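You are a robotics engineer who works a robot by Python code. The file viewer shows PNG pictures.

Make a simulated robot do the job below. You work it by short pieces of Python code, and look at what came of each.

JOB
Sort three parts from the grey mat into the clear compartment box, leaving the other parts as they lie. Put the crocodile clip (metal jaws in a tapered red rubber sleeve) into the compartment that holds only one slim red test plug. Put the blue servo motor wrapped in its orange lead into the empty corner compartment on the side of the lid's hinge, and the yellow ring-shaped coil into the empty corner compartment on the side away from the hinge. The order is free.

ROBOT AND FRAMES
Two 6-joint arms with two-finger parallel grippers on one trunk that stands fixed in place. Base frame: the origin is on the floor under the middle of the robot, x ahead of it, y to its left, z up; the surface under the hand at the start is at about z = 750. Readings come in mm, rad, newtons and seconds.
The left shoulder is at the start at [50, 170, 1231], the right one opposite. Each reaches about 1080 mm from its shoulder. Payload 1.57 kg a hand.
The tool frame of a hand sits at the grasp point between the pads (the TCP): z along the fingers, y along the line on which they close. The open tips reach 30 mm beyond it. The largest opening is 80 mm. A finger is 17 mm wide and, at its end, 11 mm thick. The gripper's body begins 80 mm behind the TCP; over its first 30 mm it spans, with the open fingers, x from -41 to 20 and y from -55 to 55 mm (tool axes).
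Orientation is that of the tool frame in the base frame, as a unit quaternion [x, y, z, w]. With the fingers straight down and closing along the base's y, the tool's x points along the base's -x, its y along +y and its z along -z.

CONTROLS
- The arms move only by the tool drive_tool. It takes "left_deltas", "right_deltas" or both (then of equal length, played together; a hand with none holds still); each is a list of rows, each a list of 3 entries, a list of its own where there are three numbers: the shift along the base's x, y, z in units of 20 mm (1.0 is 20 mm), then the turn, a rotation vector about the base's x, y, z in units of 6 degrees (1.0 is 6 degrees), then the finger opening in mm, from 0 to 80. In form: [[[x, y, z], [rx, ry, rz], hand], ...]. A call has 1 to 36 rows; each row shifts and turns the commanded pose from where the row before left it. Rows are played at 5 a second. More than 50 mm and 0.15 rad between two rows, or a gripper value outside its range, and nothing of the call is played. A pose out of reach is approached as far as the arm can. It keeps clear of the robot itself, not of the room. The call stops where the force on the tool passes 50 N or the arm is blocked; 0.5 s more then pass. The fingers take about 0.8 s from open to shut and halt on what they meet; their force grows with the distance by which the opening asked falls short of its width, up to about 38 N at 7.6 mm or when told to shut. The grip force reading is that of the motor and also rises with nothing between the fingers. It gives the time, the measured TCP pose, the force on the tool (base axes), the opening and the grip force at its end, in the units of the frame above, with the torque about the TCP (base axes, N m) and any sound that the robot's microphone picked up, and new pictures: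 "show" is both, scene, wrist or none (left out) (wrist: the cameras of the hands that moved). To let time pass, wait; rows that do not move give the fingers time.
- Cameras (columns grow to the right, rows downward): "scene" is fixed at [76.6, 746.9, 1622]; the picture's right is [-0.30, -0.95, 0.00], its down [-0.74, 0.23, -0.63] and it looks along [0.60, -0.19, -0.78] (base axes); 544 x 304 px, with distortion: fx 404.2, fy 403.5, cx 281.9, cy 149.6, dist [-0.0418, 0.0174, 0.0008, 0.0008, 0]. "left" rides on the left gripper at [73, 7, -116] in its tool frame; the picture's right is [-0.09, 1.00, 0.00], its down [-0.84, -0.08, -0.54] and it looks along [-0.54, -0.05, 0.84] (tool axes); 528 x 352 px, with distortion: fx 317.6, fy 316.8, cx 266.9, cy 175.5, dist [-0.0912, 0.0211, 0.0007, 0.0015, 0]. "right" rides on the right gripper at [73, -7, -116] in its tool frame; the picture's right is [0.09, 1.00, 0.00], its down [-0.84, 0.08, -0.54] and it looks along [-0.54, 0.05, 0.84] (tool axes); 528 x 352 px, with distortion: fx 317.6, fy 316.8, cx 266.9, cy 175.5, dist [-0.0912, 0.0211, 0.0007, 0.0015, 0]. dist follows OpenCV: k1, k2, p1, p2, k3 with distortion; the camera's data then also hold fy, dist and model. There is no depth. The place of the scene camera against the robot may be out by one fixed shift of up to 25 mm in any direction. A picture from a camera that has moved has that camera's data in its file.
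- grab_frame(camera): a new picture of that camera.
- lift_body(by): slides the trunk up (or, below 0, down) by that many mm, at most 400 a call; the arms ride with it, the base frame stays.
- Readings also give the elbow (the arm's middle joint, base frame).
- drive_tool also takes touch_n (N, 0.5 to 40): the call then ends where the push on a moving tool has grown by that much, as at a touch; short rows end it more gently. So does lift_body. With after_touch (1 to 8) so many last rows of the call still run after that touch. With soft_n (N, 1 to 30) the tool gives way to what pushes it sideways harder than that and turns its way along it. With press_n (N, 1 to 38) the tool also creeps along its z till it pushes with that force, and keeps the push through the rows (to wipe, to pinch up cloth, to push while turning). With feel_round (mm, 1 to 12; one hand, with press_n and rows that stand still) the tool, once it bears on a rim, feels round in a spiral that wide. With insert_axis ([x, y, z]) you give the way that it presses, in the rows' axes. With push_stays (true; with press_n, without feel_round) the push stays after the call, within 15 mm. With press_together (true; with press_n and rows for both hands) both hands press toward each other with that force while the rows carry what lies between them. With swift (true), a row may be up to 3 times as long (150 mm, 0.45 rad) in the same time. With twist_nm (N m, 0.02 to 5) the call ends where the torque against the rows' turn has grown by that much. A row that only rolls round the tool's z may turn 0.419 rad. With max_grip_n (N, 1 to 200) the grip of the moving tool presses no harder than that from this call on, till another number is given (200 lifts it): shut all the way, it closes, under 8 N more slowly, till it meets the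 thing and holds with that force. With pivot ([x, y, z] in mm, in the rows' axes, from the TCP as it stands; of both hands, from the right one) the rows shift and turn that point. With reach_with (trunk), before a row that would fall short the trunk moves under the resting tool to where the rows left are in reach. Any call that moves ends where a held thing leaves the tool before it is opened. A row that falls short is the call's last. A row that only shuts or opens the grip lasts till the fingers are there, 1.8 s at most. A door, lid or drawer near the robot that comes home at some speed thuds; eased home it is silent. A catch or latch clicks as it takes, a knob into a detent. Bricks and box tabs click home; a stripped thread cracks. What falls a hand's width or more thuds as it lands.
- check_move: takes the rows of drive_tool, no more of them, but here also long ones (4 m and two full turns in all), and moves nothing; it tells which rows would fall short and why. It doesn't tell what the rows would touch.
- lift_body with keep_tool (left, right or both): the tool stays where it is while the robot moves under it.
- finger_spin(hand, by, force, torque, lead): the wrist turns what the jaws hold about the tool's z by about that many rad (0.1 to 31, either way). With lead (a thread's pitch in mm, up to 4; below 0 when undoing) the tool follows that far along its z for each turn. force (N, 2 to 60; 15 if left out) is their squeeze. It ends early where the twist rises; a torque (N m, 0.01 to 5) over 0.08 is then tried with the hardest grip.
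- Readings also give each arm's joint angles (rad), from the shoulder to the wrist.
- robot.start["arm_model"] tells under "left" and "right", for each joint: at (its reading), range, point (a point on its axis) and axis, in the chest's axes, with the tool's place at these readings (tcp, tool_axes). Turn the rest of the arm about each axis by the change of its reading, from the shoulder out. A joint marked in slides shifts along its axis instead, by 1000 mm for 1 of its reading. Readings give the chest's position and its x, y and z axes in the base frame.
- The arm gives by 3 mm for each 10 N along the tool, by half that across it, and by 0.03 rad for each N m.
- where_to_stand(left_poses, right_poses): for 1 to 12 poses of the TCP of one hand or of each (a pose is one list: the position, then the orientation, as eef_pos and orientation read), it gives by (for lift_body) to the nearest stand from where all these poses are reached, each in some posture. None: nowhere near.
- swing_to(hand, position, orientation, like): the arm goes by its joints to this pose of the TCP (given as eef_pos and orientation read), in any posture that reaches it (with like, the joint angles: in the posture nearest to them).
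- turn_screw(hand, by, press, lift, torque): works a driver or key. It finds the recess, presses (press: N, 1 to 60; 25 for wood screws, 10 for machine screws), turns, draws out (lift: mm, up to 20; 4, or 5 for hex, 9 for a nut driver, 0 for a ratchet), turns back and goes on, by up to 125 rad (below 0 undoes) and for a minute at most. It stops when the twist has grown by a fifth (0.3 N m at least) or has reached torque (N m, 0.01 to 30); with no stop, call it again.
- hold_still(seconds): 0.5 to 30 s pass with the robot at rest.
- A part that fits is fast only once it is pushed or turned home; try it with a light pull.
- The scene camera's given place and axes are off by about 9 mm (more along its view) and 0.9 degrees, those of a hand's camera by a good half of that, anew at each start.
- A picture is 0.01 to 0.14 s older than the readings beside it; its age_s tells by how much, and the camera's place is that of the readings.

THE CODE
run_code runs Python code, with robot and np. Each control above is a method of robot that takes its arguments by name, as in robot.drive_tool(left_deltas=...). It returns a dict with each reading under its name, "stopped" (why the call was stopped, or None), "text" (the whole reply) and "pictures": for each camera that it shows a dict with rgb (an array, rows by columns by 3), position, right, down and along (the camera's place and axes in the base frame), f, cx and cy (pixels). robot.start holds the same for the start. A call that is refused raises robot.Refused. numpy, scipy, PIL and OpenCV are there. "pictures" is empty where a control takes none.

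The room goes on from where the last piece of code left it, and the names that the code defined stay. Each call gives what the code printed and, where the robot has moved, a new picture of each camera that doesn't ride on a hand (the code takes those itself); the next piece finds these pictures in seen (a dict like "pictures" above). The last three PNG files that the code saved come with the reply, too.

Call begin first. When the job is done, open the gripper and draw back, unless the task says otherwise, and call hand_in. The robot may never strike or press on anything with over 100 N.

Request:
begin()

```text
The code runs in /workdir/runs/start0.
clock: 0.0
left_eef_pos: [793.5, 170.1, 1008.5]
left_orientation: [0.0, 1.0, 0.001, 0.0]
left_ft_force: [0.3, -0.5, -0.6]
left_wrist_torque: [-0.03, -0.04, -0.04]
left_width: 80.1
left_grasp_force: 0.1
left_joint angles: [0.0, 0.0, 0.134, 0.208, 0.0, -1.571, 0.0]
left_elbow: [693.6, 170.4, 1231.3]
right_eef_pos: [793.8, -170.4, 1008.6]
right_orientation: [0.0, 1.0, 0.001, -0.001]
right_ft_force: [-0.2, 0.6, -0.2]
right_wrist_torque: [-0.04, 0.0, 0.01]
right_width: 79.9
right_grasp_force: 0.1
right_joint angles: [0.0, 0.0, 0.148, 0.194, 0.0, -1.571, 0.0]
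right_elbow: [689.6, -166.7, 1230.1]
trunk travel left (down, up): [-736.0, 234.0]
chest position: [2.1, -0.4, 1230.3]
chest axes: [[1.0, 0.0, -0.0017], [0.0, 1.0, 0.0], [0.0017, 0.0, 1.0]]
at 0 s; pictures: scene
```

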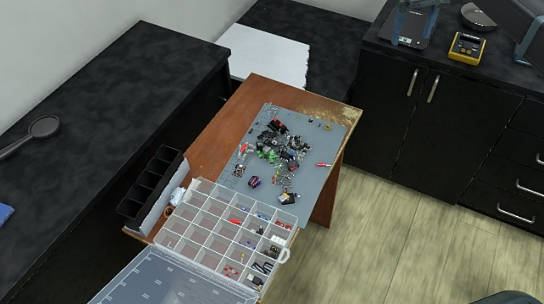

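```python
from PIL import Image
import cv2, json
print(robot.start.keys())
print(robot.start.get('arm_model'))
def save(p,name,scale=2):
    im=Image.fromarray(p['rgb']); im=im.resize((im.width*scale,im.height*scale),Image.LANCZOS); im.save(name)
for c in ['scene','left','right']:
    r=robot.grab_frame(camera=c)
    p=r['pictures'][c]
    print(c,{k:v for k,v in p.items() if k!='rgb'})
    save(p,c+'.png',3 if c=='scene' else 2)
```

```text
dict_keys(['stopped', 'text', 'clock', 'left_eef_pos', 'left_orientation', 'left_ft_force', 'left_wrist_torque', 'left_width', 'left_grasp_force', 'left_joint angles', 'left_elbow', 'right_eef_pos', 'right_orientation', 'right_ft_force', 'right_wrist_torque', 'right_width', 'right_grasp_force', 'right_joint angles', 'right_elbow', 'trunk travel left (down, up)', 'chest position', 'chest axes', 'pictures', 'arm_model'])
{'left': {'at': [0.0, 0.0, 0.13439, 0.20735, 0.0, -1.5701, 0.0], 'range': [[-1.8675, 1.8675], [0.0, 0.0], [0.0, 0.24435], [0.0, 0.24435], [-2.86234, 2.86234], [-2.00713, 2.00713], [-3.00197, 3.00197]], 'point': [[48.0, 170.0, -109.2], [47.9, 170.0, 0.8], [462.2, 170.0, 1.5], [689.5, 170.0, 1.9], [689.5, 170.0, 1.9], [789.5, 170.0, 2.1], [789.7, 170.0, -62.9]], 'axis': [[-0.0017, 0.0, 1.0], [0.0, 0.0, 0.0], [1.0, 0.0, 0.0018], [1.0, 0.0, 0.0018], [-1.0, 0.0, -0.0018], [0.0, -1.0, -0.0001], [-0.0025, -0.0001, 1.0]], 'slides': [False, False, True, True, False, False, False], 'tcp': [790.1, 170.0, -217.9], 'tool_axes': [[-1.0, 0.0001, -0.0025], [0.0, 1.0, 0.0001], [0.0025, 0.0001, -1.0]]}, 'right': {'at': [0.0, 0.00017, 0.14783, 0.19391, 0.0, -1.5701, 0.0], 'range': [[-1.8675, 1.8675], [0.0, 0.0], [0.0, 0.24435], [0.0, 0.24435], [-2.86234, 2.86234], [-2.00713, 2.00713], [-3.00197, 3.00197]], 'point': [[48.0, -170.0, -109.2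], [47.9, -170.0, 0.8], [475.6, -170.0, 1.6], [689.5, -170.0, 1.9], [689.5, -170.0, 1.9], [789.5, -170.0, 2.1], [789.7, -170.0, -62.9]], 'axis': [[0.0017, 0.0, -1.0], [0.0, 0.0, 0.0], [1.0, 0.0, 0.0018], [1.0, 0.0, 0.0018], [1.0, 0.0, 0.0018], [0.0, -1.0, 0.0], [0.0025, 0.0, -1.0]], 'slides': [False, False, True, True, False, False, False], 'tcp': [790.0, -170.0, -217.9], 'tool_axes': [[-1.0, 0.0, -0.0025], [0.0, 1.0, 0.0], [0.0025, 0.0, -1.0]]}}
scene {'position': array([  76.6,  746.9, 1622. ]), 'right': array([-0.2985, -0.9544,  0.    ]), 'down': array([-0.7422,  0.2321, -0.6287]), 'along': array([ 0.6   , -0.1877, -0.7776]), 'f': 404.2, 'cx': 281.9, 'cy': 149.6, 'fy': 403.5, 'dist': array([-0.0418,  0.0174,  0.0008,  0.0008,  0.    ]), 'model': 'radial', 'age_s': 0.052}
left {'position': array([ 721.3,  177.9, 1125.2]), 'right': array([ 9.140e-02,  9.958e-01, -6.000e-04]), 'down': array([ 0.8376, -0.0767,  0.5409]), 'along': array([ 0.5386, -0.05  , -0.8411]), 'f': 317.6, 'cx': 266.9, 'cy': 175.5, 'fy': 316.8, 'dist': array([-0.0912,  0.0211,  0.0007,  0.0015,  0.    ]), 'model': 'radial', 'age_s': 0.027}
right {'position': array([ 720.1, -179. , 1125.3]), 'right': array([-9.210e-02,  9.958e-01,  1.000e-04]), 'down': array([0.8378, 0.0774, 0.5405]), 'along': array([ 0.5382,  0.0498, -0.8413]), 'f': 317.6, 'cx': 266.9, 'cy': 175.5, 'fy': 316.8, 'dist': array([-0.0912,  0.0211,  0.0007,  0.0015,  0.    ]), 'model': 'radial', 'age_s': 0.023}
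at 0 s; pictures: scene.png, left.png, right.png
```

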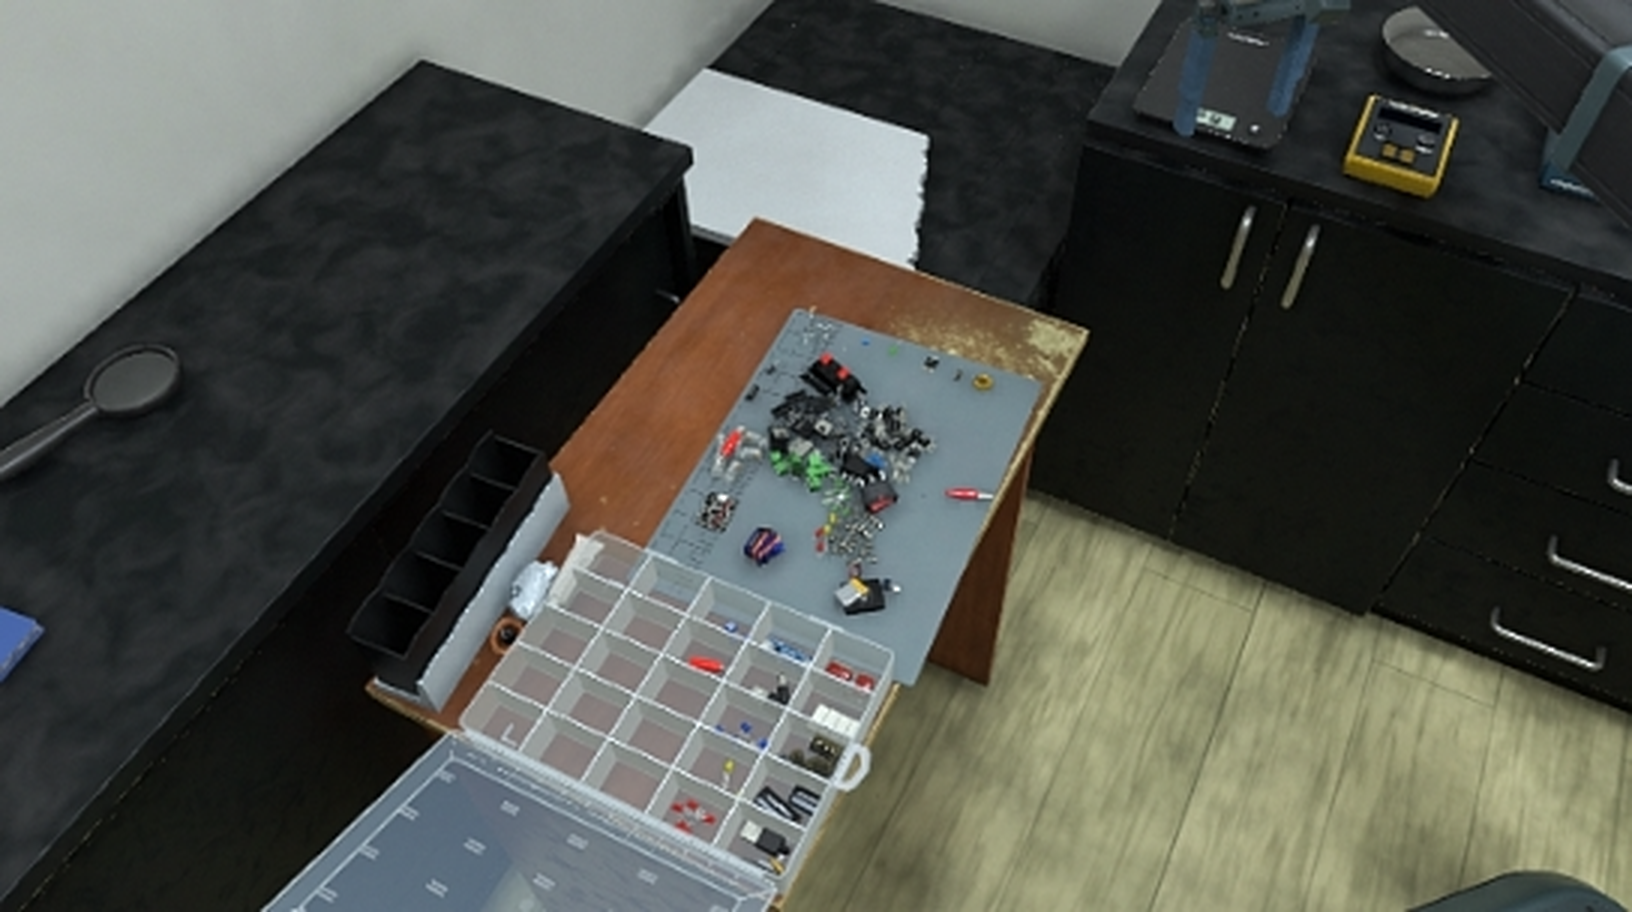

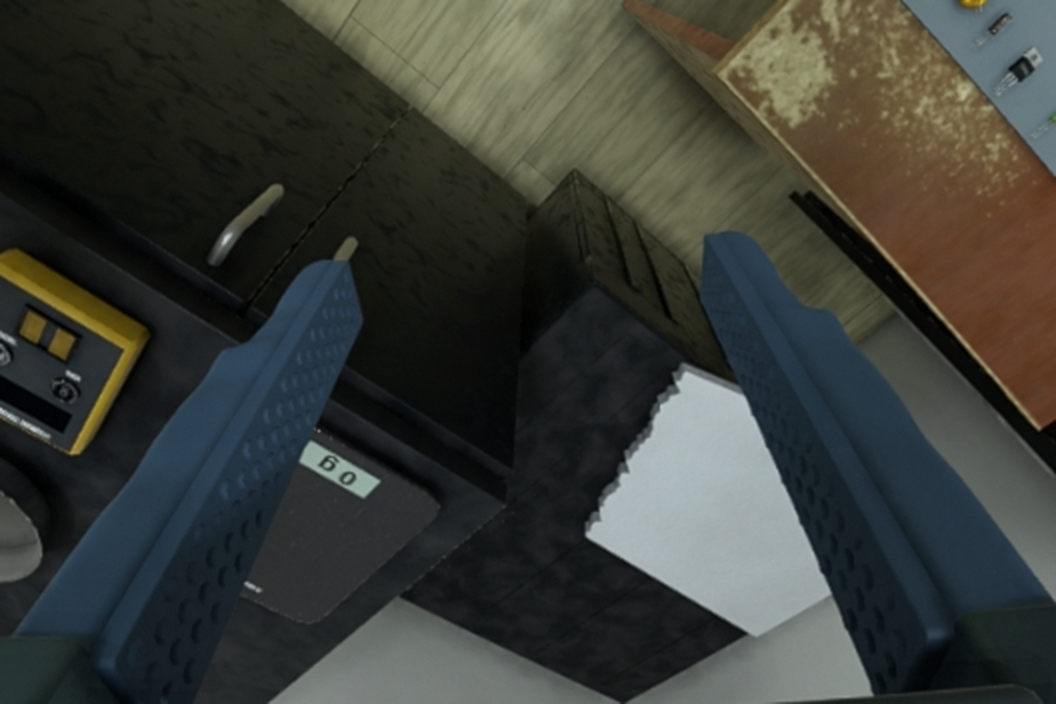

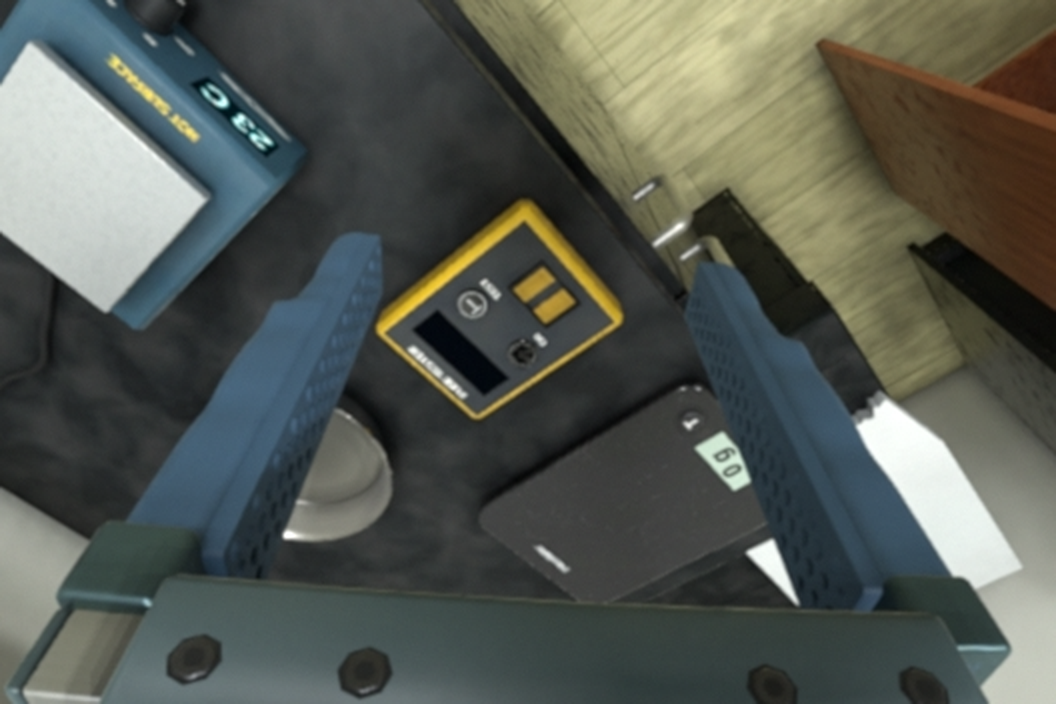

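```python
from scipy.spatial.transform import Rotation as Rot
def K(p): return np.array([[p['f'],0,p['cx']],[0,p['fy'],p['cy']],[0,0,1]])
def ray(p,u,v):
    x=cv2.undistortPoints(np.array([[[u,v]]],float),K(p),np.array(p['dist'],float))[0,0]
    d=x[0]*p['right']+x[1]*p['down']+p['along']
    return np.array(p['position'],float),d/np.linalg.norm(d)
def onz(p,u,v,z):
    o,d=ray(p,u,v); return o+d*(z-o[2])/d[2]
def proj(p,P):
    P=np.atleast_2d(np.array(P,float))-p['position']
    C=np.stack([P@p['right'],P@p['down'],P@p['along']],1)
    uv,_=cv2.projectPoints(C,np.zeros(3),np.zeros(3),K(p),np.array(p['dist'],float))
    return uv[:,0]
def tri(obs):
    A=np.zeros((3,3));b=np.zeros(3);rs=[]
    for p,u,v in obs:
        o,d=ray(p,u,v);M=np.eye(3)-np.outer(d,d);A+=M;b+=M@o;rs.append((o,M))
    X=np.linalg.solve(A,b)
    return X,[round(float(np.linalg.norm(M@(X-o))),2) for o,M in rs]
np.set_printoptions(precision=2,suppress=True)
S0=robot.grab_frame(camera='scene')['pictures']['scene']
L0=robot.grab_frame(camera='left')['pictures']['left']
for n,(u,v) in dict(coil=(983,381),clip=(965,494),servo=(763,545),boxA=(595,533),boxB=(893,650),boxC=(462,722),boxD=(780,885),plug=(706,663),tc1=(1088,331),tc2=(756,219),tc3=(367,686)).items():
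    print(n,onz(S0,u/3,v/3,750),onz(S0,u/3,v/3,790))
print(tri([(S0,1088/3,331/3),(L0,718/2,72/2)]))
print(tri([(S0,931/3,362/3),(L0,1022/2,68/2)]))
```

```text
coil [790.53 384.14 750.  ] [757.78 400.78 790.  ]
clip [667.58 449.79 750.  ] [640.47 463.42 790.  ]
servo [668.1  637.19 750.  ] [640.96 642.22 790.  ]
boxA [724.33 774.77 750.  ] [694.62 773.5  790.  ]
boxB [536.14 562.72 750.  ] [515.06 571.17 790.  ]
boxC [575.59 906.99 750.  ] [552.7  899.65 790.  ]
boxD [378.17 702.12 750.  ] [364.33 704.17 790.  ]
plug [569.9  711.21 750.  ] [547.27 712.85 790.  ]
tc1 [822.44 258.28 750.  ] [788.22 280.69 790.  ]
tc2 [1088.27  533.42  750.  ] [1041.87  543.21  790.  ]
tc3 [630.11 977.09 750.  ] [604.72 966.53 790.  ]
(array([787.14, 272.29, 781.74]), [8.32, 8.32])
(array([793.68, 433.65, 782.04]), [6.81, 6.81])
at 0 s; pictures: none, as the robot has not moved
```

```python
ST={'r':robot.start}
def cur(h='left'):
    r=ST['r']; return np.array(r[h+'_eef_pos'],float),Rot.from_quat(r[h+'_orientation'])
R0=Rot.from_quat([0,1,0,0])
def ori(yaw=0,pitch=0,roll=0):
    # yaw about base z (deg); pitch>0: fingers lean toward tool +x (camera looks straighter down)
    return Rot.from_euler('z',yaw,degrees=True)*Rot.from_euler('y',pitch,degrees=True)*Rot.from_euler('x',roll,degrees=True)*R0
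def rows_to(pos,R,w,step=30,astep=0.1,h='left',start=None,nmin=1):
    p0,Rc=cur(h) if start is None else start
    d=np.array(pos,float)-p0; rv=(R*Rc.inv()).as_rotvec() if R is not None else np.zeros(3)
    n=int(max(nmin,np.ceil(np.linalg.norm(d)/step),np.ceil(np.linalg.norm(rv)/astep)))
    return [[list(map(float,d/n/20)),list(map(float,np.degrees(rv)/n/6)),float(w)] for _ in range(n)]
def rep(r,h='left'):
    R=Rot.from_quat(r[h+'_orientation'])
    print('t',r['clock'],'pos',r[h+'_eef_pos'],'z',R.apply([0,0,1]).round(3),'y',R.apply([0,1,0]).round(3),'F',r[h+'_ft_force'],'w',r[h+'_width'],'g',r[h+'_grasp_force'],'J',r[h+'_joint angles'],'chest',r.get('chest position'),'stopped',r['stopped'])
def go(pos,R,w,step=30,astep=0.1,h='left',quiet=False,**kw):
    rows=rows_to(pos,R,w,step,astep,h)
    while rows:
        r=robot.drive_tool(**{h+'_deltas':rows[:36]},**kw); rows=rows[36:]
        ST['r']=r
        if r['stopped']: print(r['text']); break
    if not quiet: rep(r,h)
    return r
def shot(name=None,c='left',scale=2):
    p=robot.grab_frame(camera=c)['pictures'][c]
    if name: save(p,name+'.png',scale)
    return p
print(ori(0,30).apply([0,0,1]))
rows=rows_to([700,480,1008],ori(30,20),80)
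print(robot.check_move(left_deltas=rows)['text'])
```

```text
[-0.5   0.   -0.87]
left hand would fall short: row 5, 8, 10 (row 5: the arm can't take that pose from this posture; short by 31.0 mm and 0.052 rad; no clear posture reaches the last pose from here; it does with the tool turned by [0.14, -0.227, 0.0] rad about the base axes; with reach_with the robot looks for a place from which the rows are in reach)
at 0 s; pictures: scene
```

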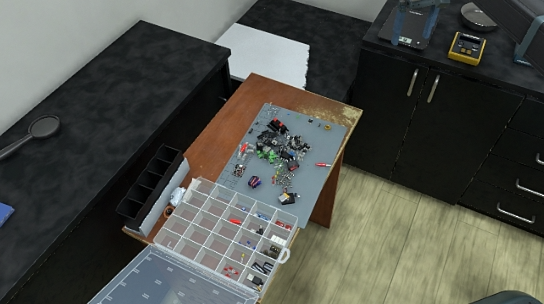

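```python
for pos,R in [([700,480,1008],ori(25,0)),([700,480,1008],ori(25,10)),([793,170,950],ori(0,0)),([793,170,850],ori(0,0)),([793,170,1100],ori(0,0)),([600,750,1008],ori(45,0))]:
    rows=rows_to(pos,R,80)
    print(pos,robot.check_move(left_deltas=rows)['text'])
print(robot.where_to_stand(left_poses=[[700,480,800]+list(ori(25,0).as_quat())])['text'])
```

```text
[700, 480, 1008] every row is in reach
[700, 480, 1008] left hand would fall short: row 9 (row 9: the arm can't take that pose from this posture; short by 19.0 mm and 0.035 rad; no clear posture reaches the last pose from here; it does with the tool turned by [0.105, -0.244, 0.0] rad about the base axes; with reach_with the robot looks for a place from which the rows are in reach)
[793, 170, 950] left hand would fall short: row 1, 2 (row 1: the arm can't take that pose from this posture; short by 29.0 mm and 0.0 rad; no clear posture reaches the last pose from here; with reach_with the robot looks for a place from which the rows are in reach)
[793, 170, 850] left hand would fall short: row 1, 2, 3, 4, 5, 6 (row 1: the arm can't take that pose from this posture; short by 26.0 mm and 0.0 rad; no clear posture reaches the last pose from here; with reach_with the robot looks for a place from which the rows are in reach)
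[793, 170, 1100] left hand would fall short: row 1, 2, 3, 4 (row 1: the arm can't take that pose from this posture; short by 23.0 mm and 0.0 rad; no clear posture reaches the last pose from here; with reach_with the robot looks for a place from which the rows are in reach)
[600, 750, 1008] left hand would fall short: row 16 (row 16: the arm can't take that pose from this posture; short by 21.0 mm and 0.017 rad; another posture of the arm reaches the last pose; with reach_with the robot looks for a place from which the rows are in reach)
by: None
at 0 s; pictures: scene
```

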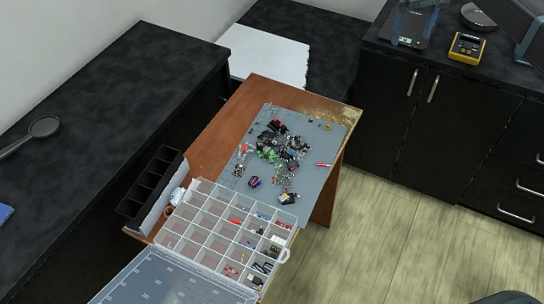

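```python
RR0=robot.grab_frame(camera='right')['pictures']['right']
print('counter corner',tri([(S0,1088/3,120/3),(L0,508/2,500/2)]))
print('meter',tri([(S0,1398/3,155/3),(RR0,545/2,295/2)]), tri([(L0,47/2,332/2),(RR0,545/2,295/2)]))
print('scale disp',tri([(L0,338/2,470/2),(RR0,725/2,460/2)]))
for z in [750,800,850,900]:
    print(z,onz(S0,1088/3,120/3,z),onz(S0,1630/3,265/3,z))
print('floor',onz(S0,1030/3,492/3,0),onz(S0,1630/3,712/3,0))
print('left counter', [ (onz(S0,692/3,152/3,z),onz(S0,0,880/3,z)) for z in (750,800,850,900)])
```

```text
counter corner (array([1107.44,  124.69,  765.82]), [12.16, 12.16])
meter (array([ 905.28, -150.75,  801.29]), [15.84, 15.84]) (array([ 893.23, -156.22,  790.27]), [1.0, 1.0])
scale disp (array([1039.46,   -2.58,  767.85]), [4.35, 4.35])
750 [1145.38  110.02  750.  ] [ 741.43 -341.84  750.  ]
800 [1084.1   146.54  800.  ] [ 703.31 -279.42  800.  ]
850 [1022.82  183.06  850.  ] [ 665.19 -216.99  850.  ]
900 [961.53 219.58 900.  ] [ 627.07 -154.56  900.  ]
floor [1147.3    88.89   -0.  ] [ 502.78 -603.46   -0.  ]
left counter [(array([1225.61,  574.2 ,  750.  ]), array([ 547.51, 1246.59,  750.  ])), (array([1159.73,  584.1 ,  800.  ]), array([ 520.51, 1217.94,  800.  ])), (array([1093.84,  594.01,  850.  ]), array([ 493.51, 1189.29,  850.  ])), (array([1027.96,  603.91,  900.  ]), array([ 466.5 , 1160.63,  900.  ]))]
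at 0 s; pictures: none, as the robot has not moved
```

```python
print(robot.check_move(right_deltas=rows_to([500,-200,1008.6],ori(0),80,h='right'))['text'])
r=go([500,-200,1008.6],ori(0),80,h='right')
r=go([720,470,1008.5],ori(25),80)
P1=shot('l1')
```

```text
every row is in reach
t 3.1 pos [496.5, -199.5, 1009.4] z [-0.  0. -1.] y [0. 1. 0.] F [-0.1, 0.3, 0.7] w 79.9 g 0.1 J [0.066, 0.0, 0.002, 0.044, 0.0, -1.571, -0.066] chest [1.6, -0.4, 1230.3] stopped None
t 5.8 pos [718.7, 470.8, 1008.7] z [-0.   -0.01 -1.  ] y [-0.42  0.91 -0.01] F [-0.7, 0.4, 0.7] w 80.1 g 0.1 J [0.426, 0.0, 0.133, 0.199, 0.005, -1.573, 0.01] chest [1.1, 0.9, 1230.7] stopped None
at 6 s; pictures: scene, l1.png
```

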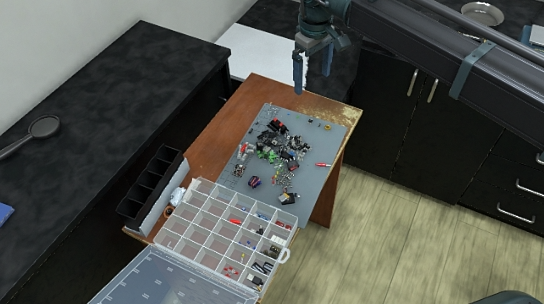

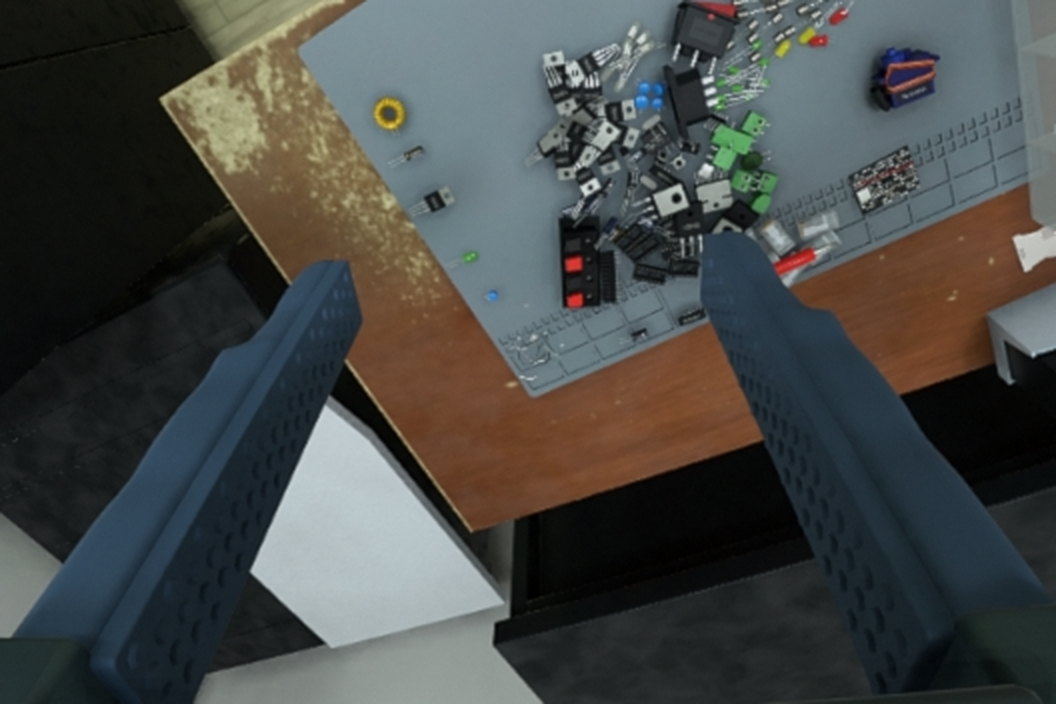

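```python
r=go([600,380,1008.5],ori(25),80)
P2=shot('l2')
r=go([520,560,1008.5],ori(42),80)
P3=shot('l3')
r=go([480,700,1008.5],ori(45),80)
P4=shot('l4')
```

```text
t 7.9 pos [599.5, 377.6, 1008.9] z [ 0. -0. -1.] y [-0.42  0.91 -0.  ] F [0.8, -0.6, 0.0] w 80.1 g 0.1 J [0.363, 0.0, 0.061, 0.126, 0.002, -1.571, 0.073] chest [0.8, 0.7, 1230.7] stopped None
t 9.8 pos [523.5, 559.9, 1009.4] z [ 0.  0. -1.] y [-0.67  0.74  0.  ] F [0.6, 0.4, 0.2] w 80.1 g 0.2 J [0.689, 0.0, 0.075, 0.136, -0.003, -1.567, 0.045] chest [0.8, 1.1, 1230.7] stopped None
t 11.9 pos [478.7, 701.3, 1008.4] z [-0. -0. -1.] y [-0.71  0.71  0.  ] F [0.1, -0.9, 0.5] w 80.1 g 0.0 J [0.892, 0.0, 0.112, 0.169, 0.0, -1.573, -0.11] chest [0.7, 1.3, 1230.7] stopped None
at 12 s; pictures: scene, l2.png, l3.png, l4.png
```

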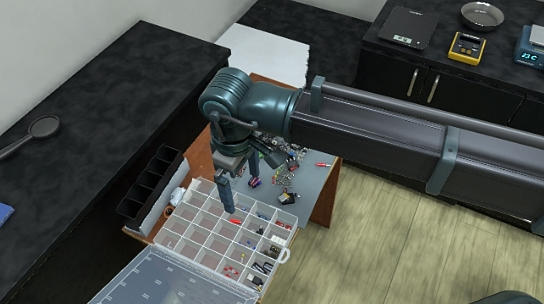

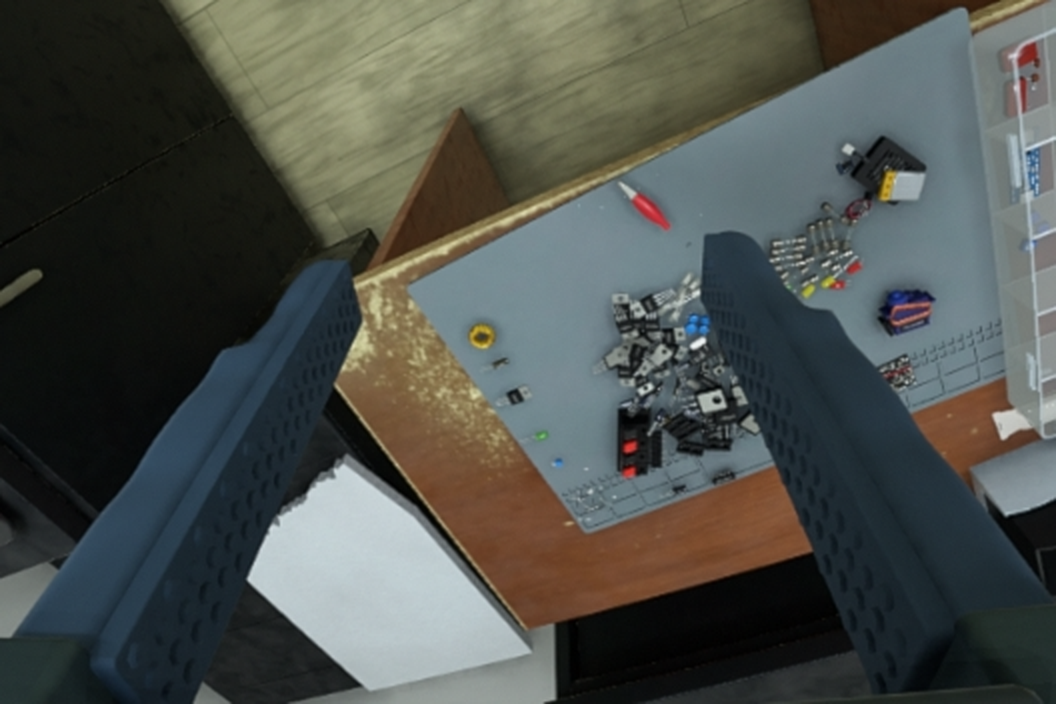

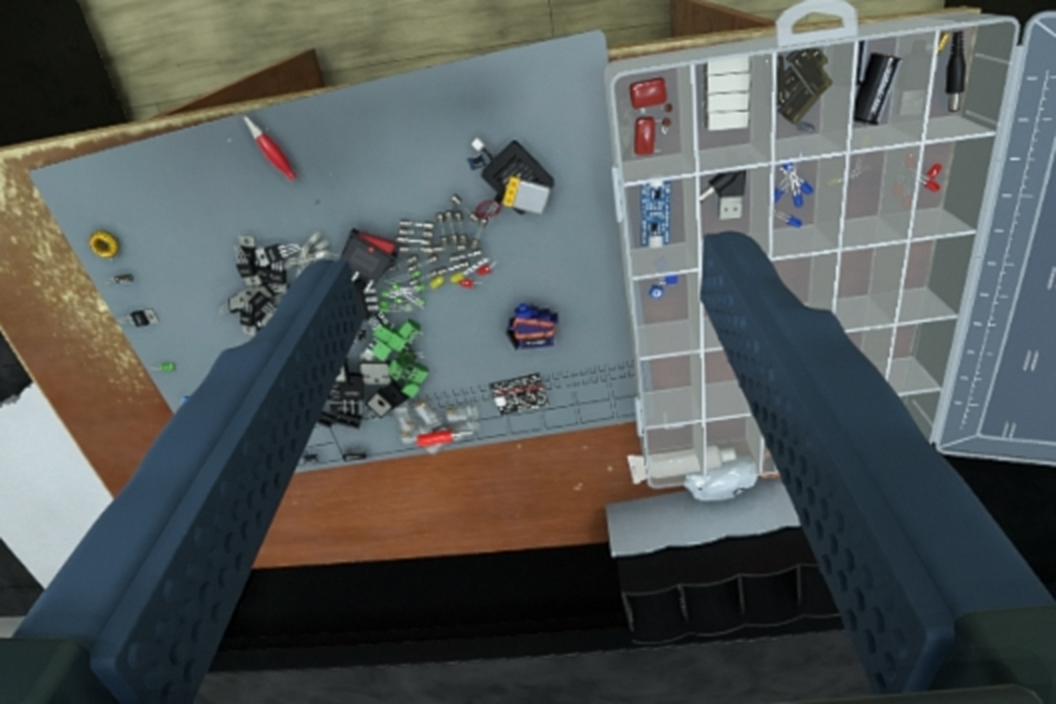

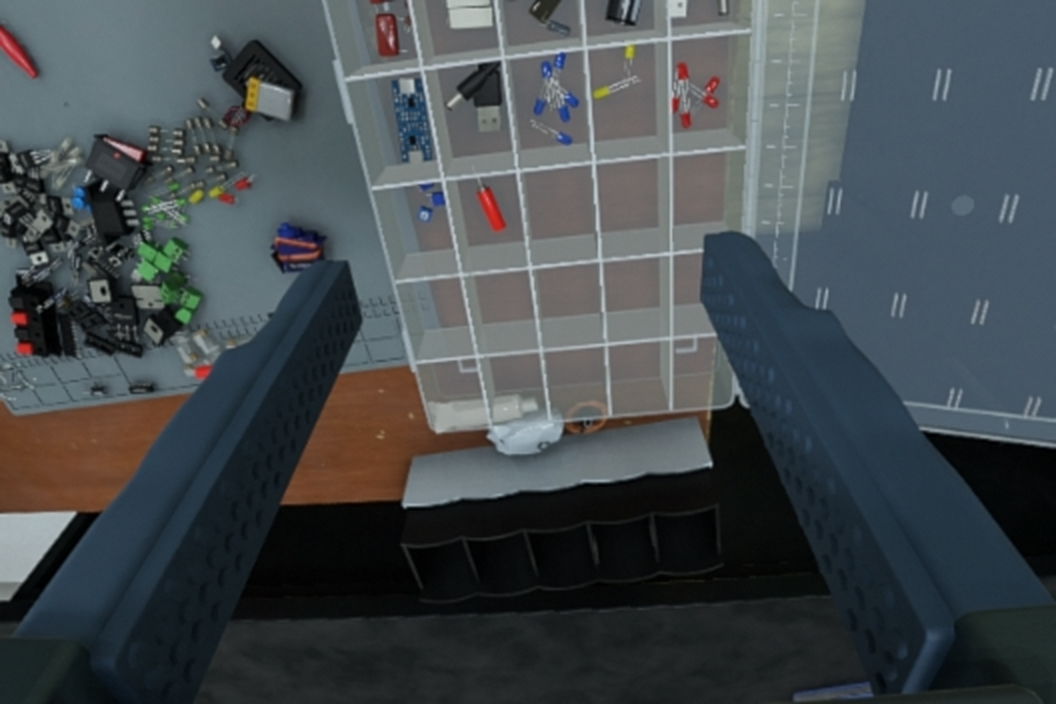

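```python
r=go([610,790,1008.5],ori(45),80)
P5=shot('l5',scale=3)
def T(*a): 
    X,e=tri([(p,u/2-0.25,v/2-0.25) for p,u,v in a]); return X,e
print('coil',T((P1,389,113),(P2,482,336),(P3,104,243)))
print('blueLED',T((P1,492,296),(P2,558,463)))
print('greenLED',T((P1,470,258),(P2,541,436),(P3,168,367)))
print('matcorner',T((P1,299,47),(P2,408,286),(P3,32,171)))
print('matcorner2',T((P1,533,397),(P2,586,532)))
print('clip tail',T((P2,668,228),(P3,294,179),(P4,36,76)))
print('clip tip',T((P2,620,182),(P3,245,117)))
print('servo',T((P1,908,78),(P2,908,311),(P3,533,327),(P4,299,247)))
print('box div',T((P3,625,184),(P4,345,80)),T((P3,633,278),(P4,373,188)),T((P3,640,358),(P4,396,282)))
```

```text
t 13.7 pos [609.7, 788.6, 1008.1] z [-0.  0. -1.] y [-0.71  0.7   0.  ] F [0.3, 0.4, 0.3] w 80.1 g 0.1 J [0.834, 0.0, 0.195, 0.237, -0.005, -1.569, -0.042] chest [0.8, 1.4, 1230.7] stopped None
coil (array([745.74, 393.09, 770.13]), [1.25, 1.24, 2.44])
blueLED (array([836.81, 481.83, 768.01]), [0.16, 0.16])
greenLED (array([814.76, 459.67, 768.66]), [1.7, 0.76, 2.4])
matcorner (array([729.12, 338.25, 764.65]), [0.83, 1.17, 1.93])
matcorner2 (array([908.68, 534.88, 760.9 ]), [0.28, 0.28])
clip tail (array([635.97, 474.82, 769.77]), [1.57, 1.36, 1.12])
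clip tip (array([619.05, 436.26, 773.79]), [1.15, 1.15])
servo (array([630.74, 644.35, 776.77]), [3.09, 1.31, 2.35, 2.56])
box div (array([519.55, 618.76, 804.18]), [0.56, 0.56]) (array([558.1 , 658.87, 802.35]), [0.0, 0.0]) (array([596.63, 698.7 , 802.38]), [0.09, 0.09])
at 14 s; pictures: scene, l5.png
```

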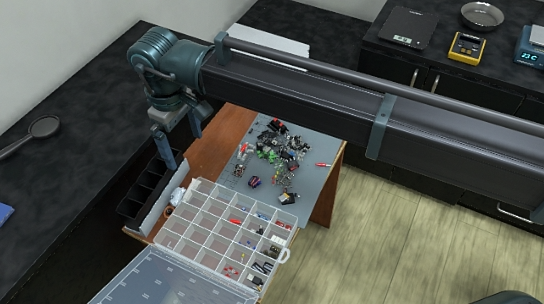

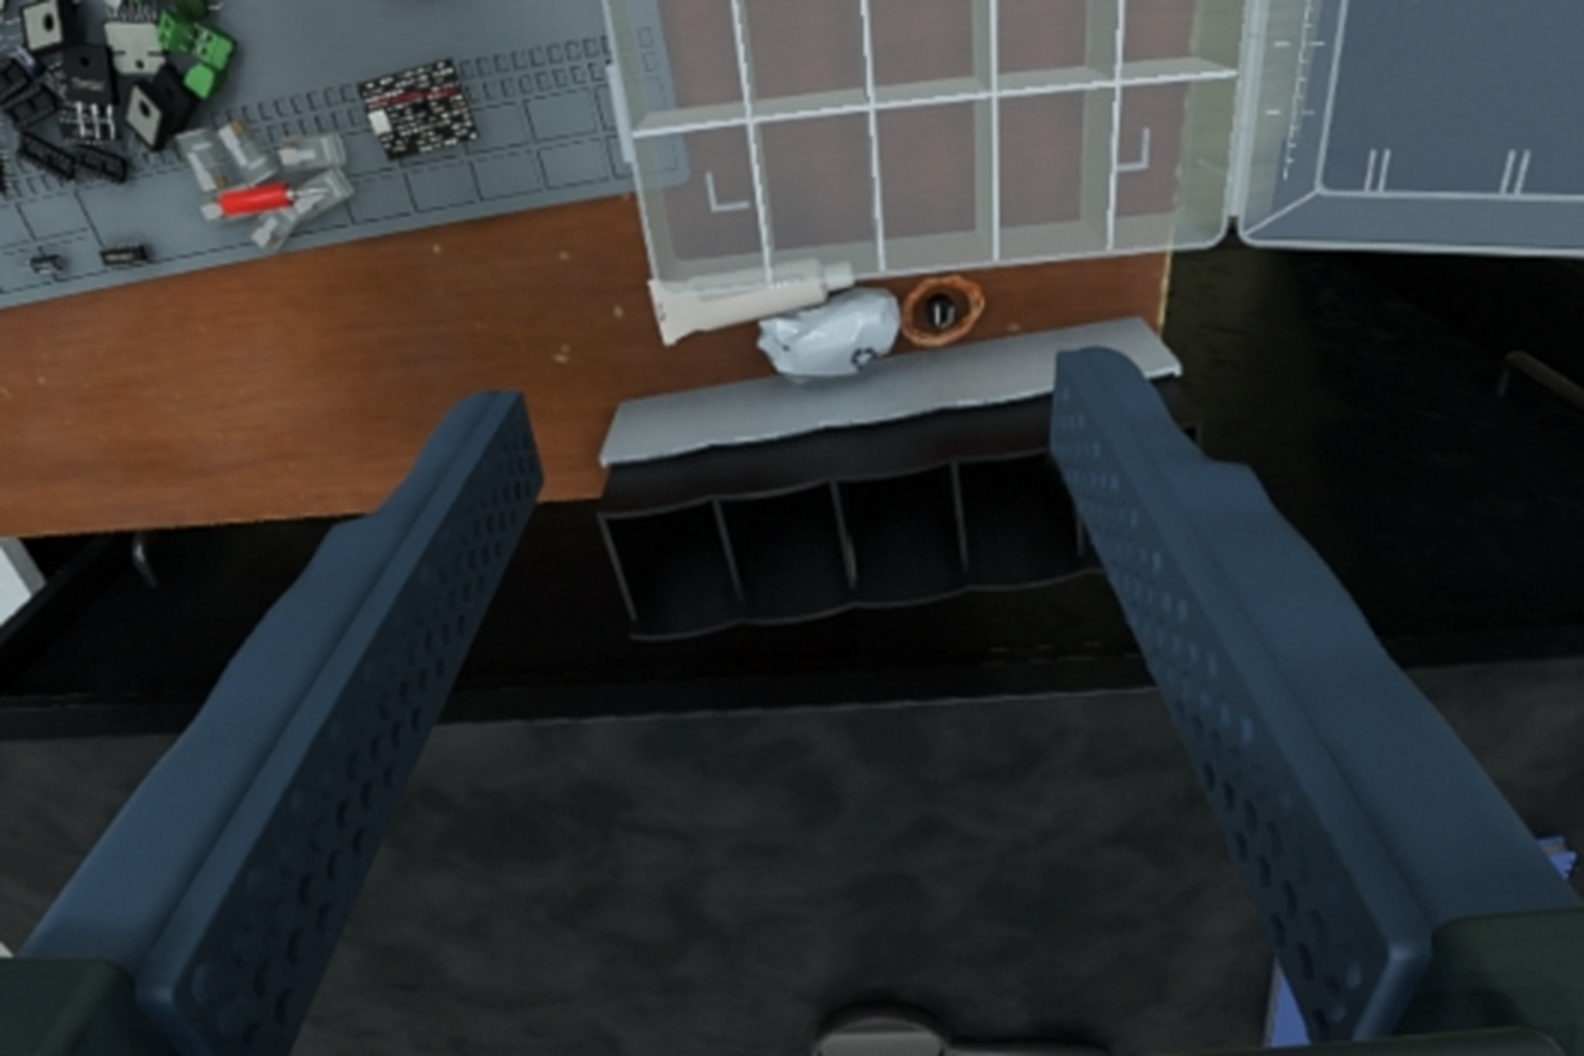

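```python
def T2(*a): return tri([(p,(u+.5)/s-.5,(v+.5)/s-.5) for p,u,v,s in a])
print('org top',T2((P4,402,544,2),(P5,598,515,3)),T2((P4,420,601,2),(P5,632,636,3)))
print('org front',T2((P4,402,505,2),(P5,601,464,3)),T2((P4,712,464,2),(P5,1181,373,3)))
print('box',T2((P4,415,362,2),(P5,635,133,3)),T2((P4,477,356,2),(P5,750,120,3)),T2((P4,606,345,2),(P5,995,94,3)),T2((P4,669,340,2),(P5,1117,82,3)),T2((P4,671,413,2),(P5,1110,250,3)))
def lift(by,**kw):
    r=robot.lift_body(by=float(by),**kw); ST['r']=r; rep(r); return r
r=go([650,520,1008.5],ori(35),80)
r=lift(-100)
print(r['text'])
V=[]
V.append(shot('v0'))
```

```text
org top (array([734.19, 801.04, 845.43]), [0.16, 0.16]) (array([761.72, 836.18, 858.27]), [0.49, 0.49])
org front (array([735.88, 796.  , 812.16]), [0.59, 0.59]) (array([570.65, 933.51, 813.35]), [0.5, 0.5])
box (array([631.02, 736.99, 808.36]), [0.85, 0.85]) (array([604.55, 763.17, 807.4 ]), [0.33, 0.33]) (array([548.9 , 816.28, 809.39]), [0.21, 0.21]) (array([521.77, 841.34, 811.92]), [0.57, 0.57]) (array([558.01, 879.76, 813.81]), [0.06, 0.06])
t 15.0 pos [612.1, 752.1, 1009.4] z [-0.01  0.   -1.  ] y [-0.69  0.72  0.01] F [0.5, 0.5, -0.3] w 80.1 g 0.0 J [0.801, 0.0, 0.183, 0.225, -0.005, -1.571, -0.033] chest [-0.1, 0.1, 1229.3] stopped None
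t 16.7 pos [611.4, 752.3, 909.0] z [-0.01  0.   -1.  ] y [-0.69  0.72  0.01] F [-0.8, 0.8, -0.3] w 80.1 g 0.2 J [0.803, 0.0, 0.183, 0.225, -0.005, -1.571, -0.035] chest [1.2, 0.8, 1130.2] stopped None
clock: 16.7
left_eef_pos: [611.4, 752.3, 909.0]
left_orientation: [-0.374, 0.927, 0.003, -0.003]
left_ft_force: [-0.8, 0.8, -0.3]
left_wrist_torque: [0.0, 0.0, -0.01]
left_width: 80.1
left_grasp_force: 0.2
left_joint angles: [0.803, 0.0, 0.183, 0.225, -0.005, -1.571, -0.035]
left_elbow: [543.3, 679.4, 1134.4]
right_eef_pos: [496.2, -198.3, 909.1]
right_orientation: [0.0, 1.0, 0.0, -0.001]
right_ft_force: [-0.6, -0.7, 0.1]
right_wrist_torque: [0.03, -0.01, 0.01]
right_width: 79.9
right_grasp_force: 0.1
right_joint angles: [0.066, 0.0, 0.002, 0.045, 0.0, -1.573, -0.066]
right_elbow: [395.6, -192.4, 1129.4]
trunk travel left (down, up): [-636.0, 334.0]
chest position: [1.2, 0.8, 1130.2]
chest axes: [[1.0, 0.0, -0.001], [0.0, 1.0, -0.0008], [0.001, 0.0008, 1.0]]
at 17 s; pictures: scene, v0.png
```

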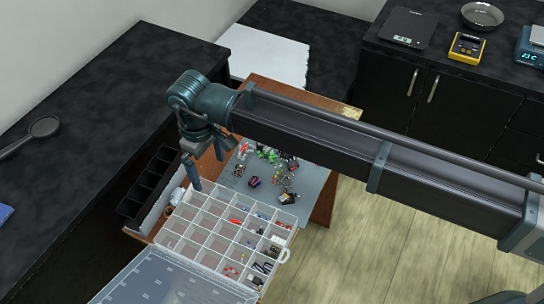

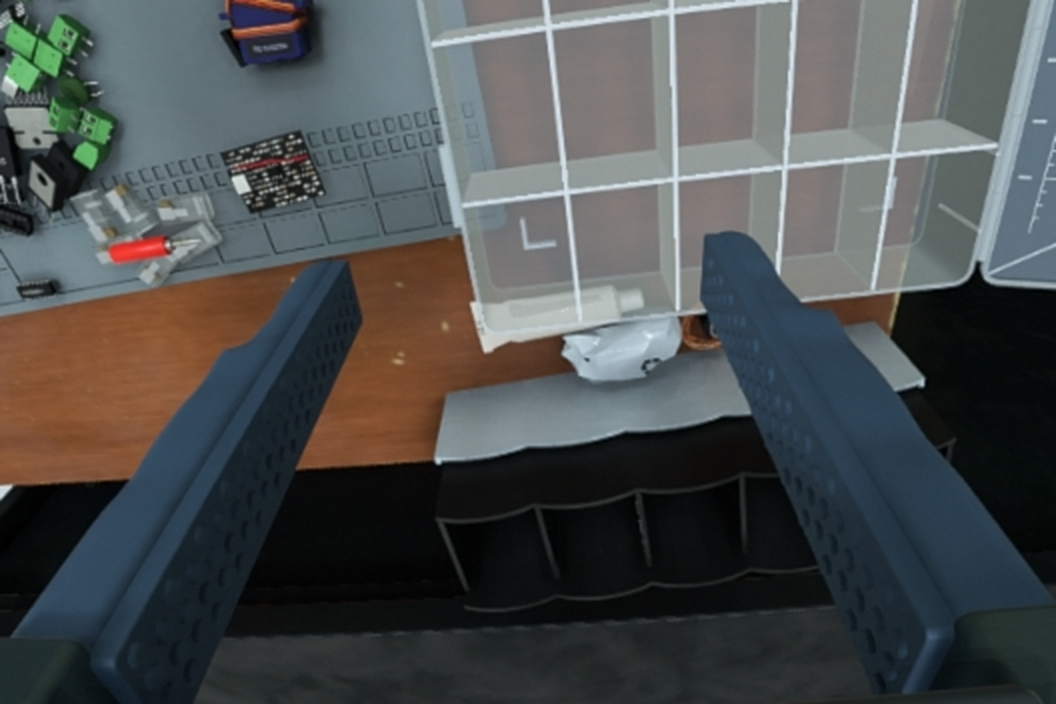

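```python
rows=rows_to([650,520,909],ori(35),80)
print(len(rows),rows[0])
print(robot.check_move(left_deltas=rows)['text'])
r=robot.drive_tool(left_deltas=rows); ST['r']=r
print(r['text'])
```

```text
8 [[0.24125000000000013, -1.4518749999999998, 0.0], [-0.0046834330715511225, -0.008996791223315375, -0.18632014659910115], 80.0]
every row is in reach
clock: 18.6
left_eef_pos: [650.9, 518.3, 908.5]
left_orientation: [-0.3, 0.954, -0.002, 0.003]
left_ft_force: [-0.4, -0.8, 0.4]
left_wrist_torque: [-0.03, 0.0, 0.01]
left_width: 80.1
left_grasp_force: 0.1
left_joint angles: [0.527, 0.0, 0.126, 0.166, 0.003, -1.562, 0.082]
left_elbow: [560.5, 468.9, 1131.4]
right_eef_pos: [496.0, -198.5, 909.0]
right_orientation: [0.0, 1.0, 0.001, -0.001]
right_ft_force: [-0.1, -0.3, -0.7]
right_wrist_torque: [-0.01, 0.02, 0.02]
right_width: 79.9
right_grasp_force: 0.0
right_joint angles: [0.066, 0.0, 0.002, 0.044, 0.0, -1.573, -0.066]
right_elbow: [395.6, -192.4, 1129.4]
left joints allow a turn about the tool's z of: [2.967, -2.793]
trunk travel left (down, up): [-636.0, 334.0]
chest position: [1.4, 0.3, 1130.2]
chest axes: [[1.0, 0.0001, -0.0011], [-0.0001, 1.0, -0.0004], [0.0011, 0.0004, 1.0]]
at 19 s; pictures: scene
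```

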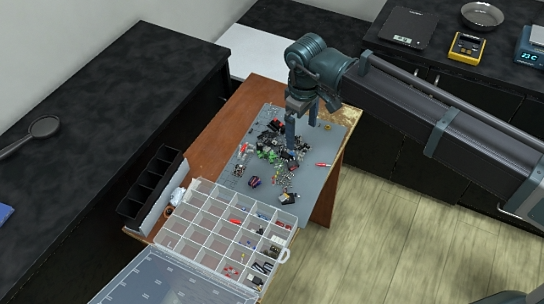

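```python
def yaw_of(R):
    y=R.apply([0,1,0]); return np.degrees(np.arctan2(-y[0],y[1]))
def mv(x,y,yaw,w,step=30,astep=0.12,tol=4,level=False,nmin=1,quiet=False,**kw):
    p0,Rc=cur()
    if level: R=ori(yaw)
    else: R=Rot.from_euler('z',((yaw-yaw_of(Rc)+180)%360-180),degrees=True)*Rc
    rows=rows_to([x,y,p0[2]],R,w,step,astep,nmin=nmin)
    assert len(rows)<=36
    r=robot.drive_tool(left_deltas=rows,**kw); ST['r']=r
    if not quiet: rep(r)
    p,Rc=cur()
    if r['stopped'] or np.hypot(p[0]-x,p[1]-y)>tol or abs((yaw-yaw_of(Rc)+180)%360-180)>2:
        print(r['text']); raise RuntimeError('not arrived')
    return r
def view(name=None,scale=2):
    r=robot.grab_frame(camera='left'); p=dict(r['pictures']['left'])
    p['tp'],p['tR']=cur()
    if name: save(p,name+'.png',scale)
    return p
V=[view('v0')]
for i,(x,y,yw) in enumerate([(700,520,35),(700,480,90),(700,520,-30),(720,560,-80),(680,600,0),(640,480,60)]):
    mv(x,y,yw,80); robot.hold_still(seconds=0.5); ST['r']=robot.hold_still(seconds=0.5)
    V.append(view('v%d'%(i+1)))
```

```text
t 19.5 pos [702.4, 521.2, 909.1] z [ 0.01 -0.   -1.  ] y [-0.57  0.82 -0.01] F [-0.2, 0.5, -0.2] w 80.1 g 0.1 J [0.496, 0.0, 0.148, 0.188, 0.003, -1.564, 0.115] chest [1.5, 0.5, 1130.2] stopped None
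t 22.5 pos [697.9, 479.7, 908.5] z [ 0.  0. -1.] y [-1.  0. -0.] F [0.2, 0.0, -0.4] w 80.1 g 0.1 J [0.447, 0.0, 0.14, 0.176, 0.0, -1.566, 1.122] chest [1.5, 0.4, 1130.2] stopped None
t 27.5 pos [699.2, 520.9, 908.4] z [ 0.   -0.01 -1.  ] y [ 0.5   0.87 -0.01] F [-0.3, -0.3, -0.4] w 80.1 g 0.0 J [0.499, 0.0, 0.15, 0.185, 0.007, -1.569, -1.019] chest [1.5, 0.4, 1130.2] stopped None
t 31.2 pos [721.0, 562.1, 909.3] z [-0.01 -0.01 -1.  ] y [ 0.98  0.17 -0.01] F [0.7, 0.6, 0.3] w 80.1 g 0.1 J [0.531, 0.0, 0.173, 0.206, 0.003, -1.58, -1.929] chest [1.5, 0.6, 1130.2] stopped None
t 35.0 pos [678.5, 599.9, 908.7] z [ 0.01 -0.01 -1.  ] y [-0.    1.   -0.01] F [0.0, -0.6, 0.7] w 80.1 g 0.1 J [0.602, 0.0, 0.164, 0.195, 0.009, -1.567, -0.599] chest [1.4, 0.6, 1130.2] stopped None
t 38.2 pos [641.2, 478.8, 909.5] z [ 0.01  0.   -1.  ] y [-0.86  0.5  -0.  ] F [0.2, -0.2, 0.6] w 80.1 g 0.0 J [0.483, 0.0, 0.117, 0.147, -0.002, -1.56, 0.56] chest [1.4, 0.4, 1130.2] stopped None
at 39 s; pictures: scene, v4.png, v5.png, v6.png
```

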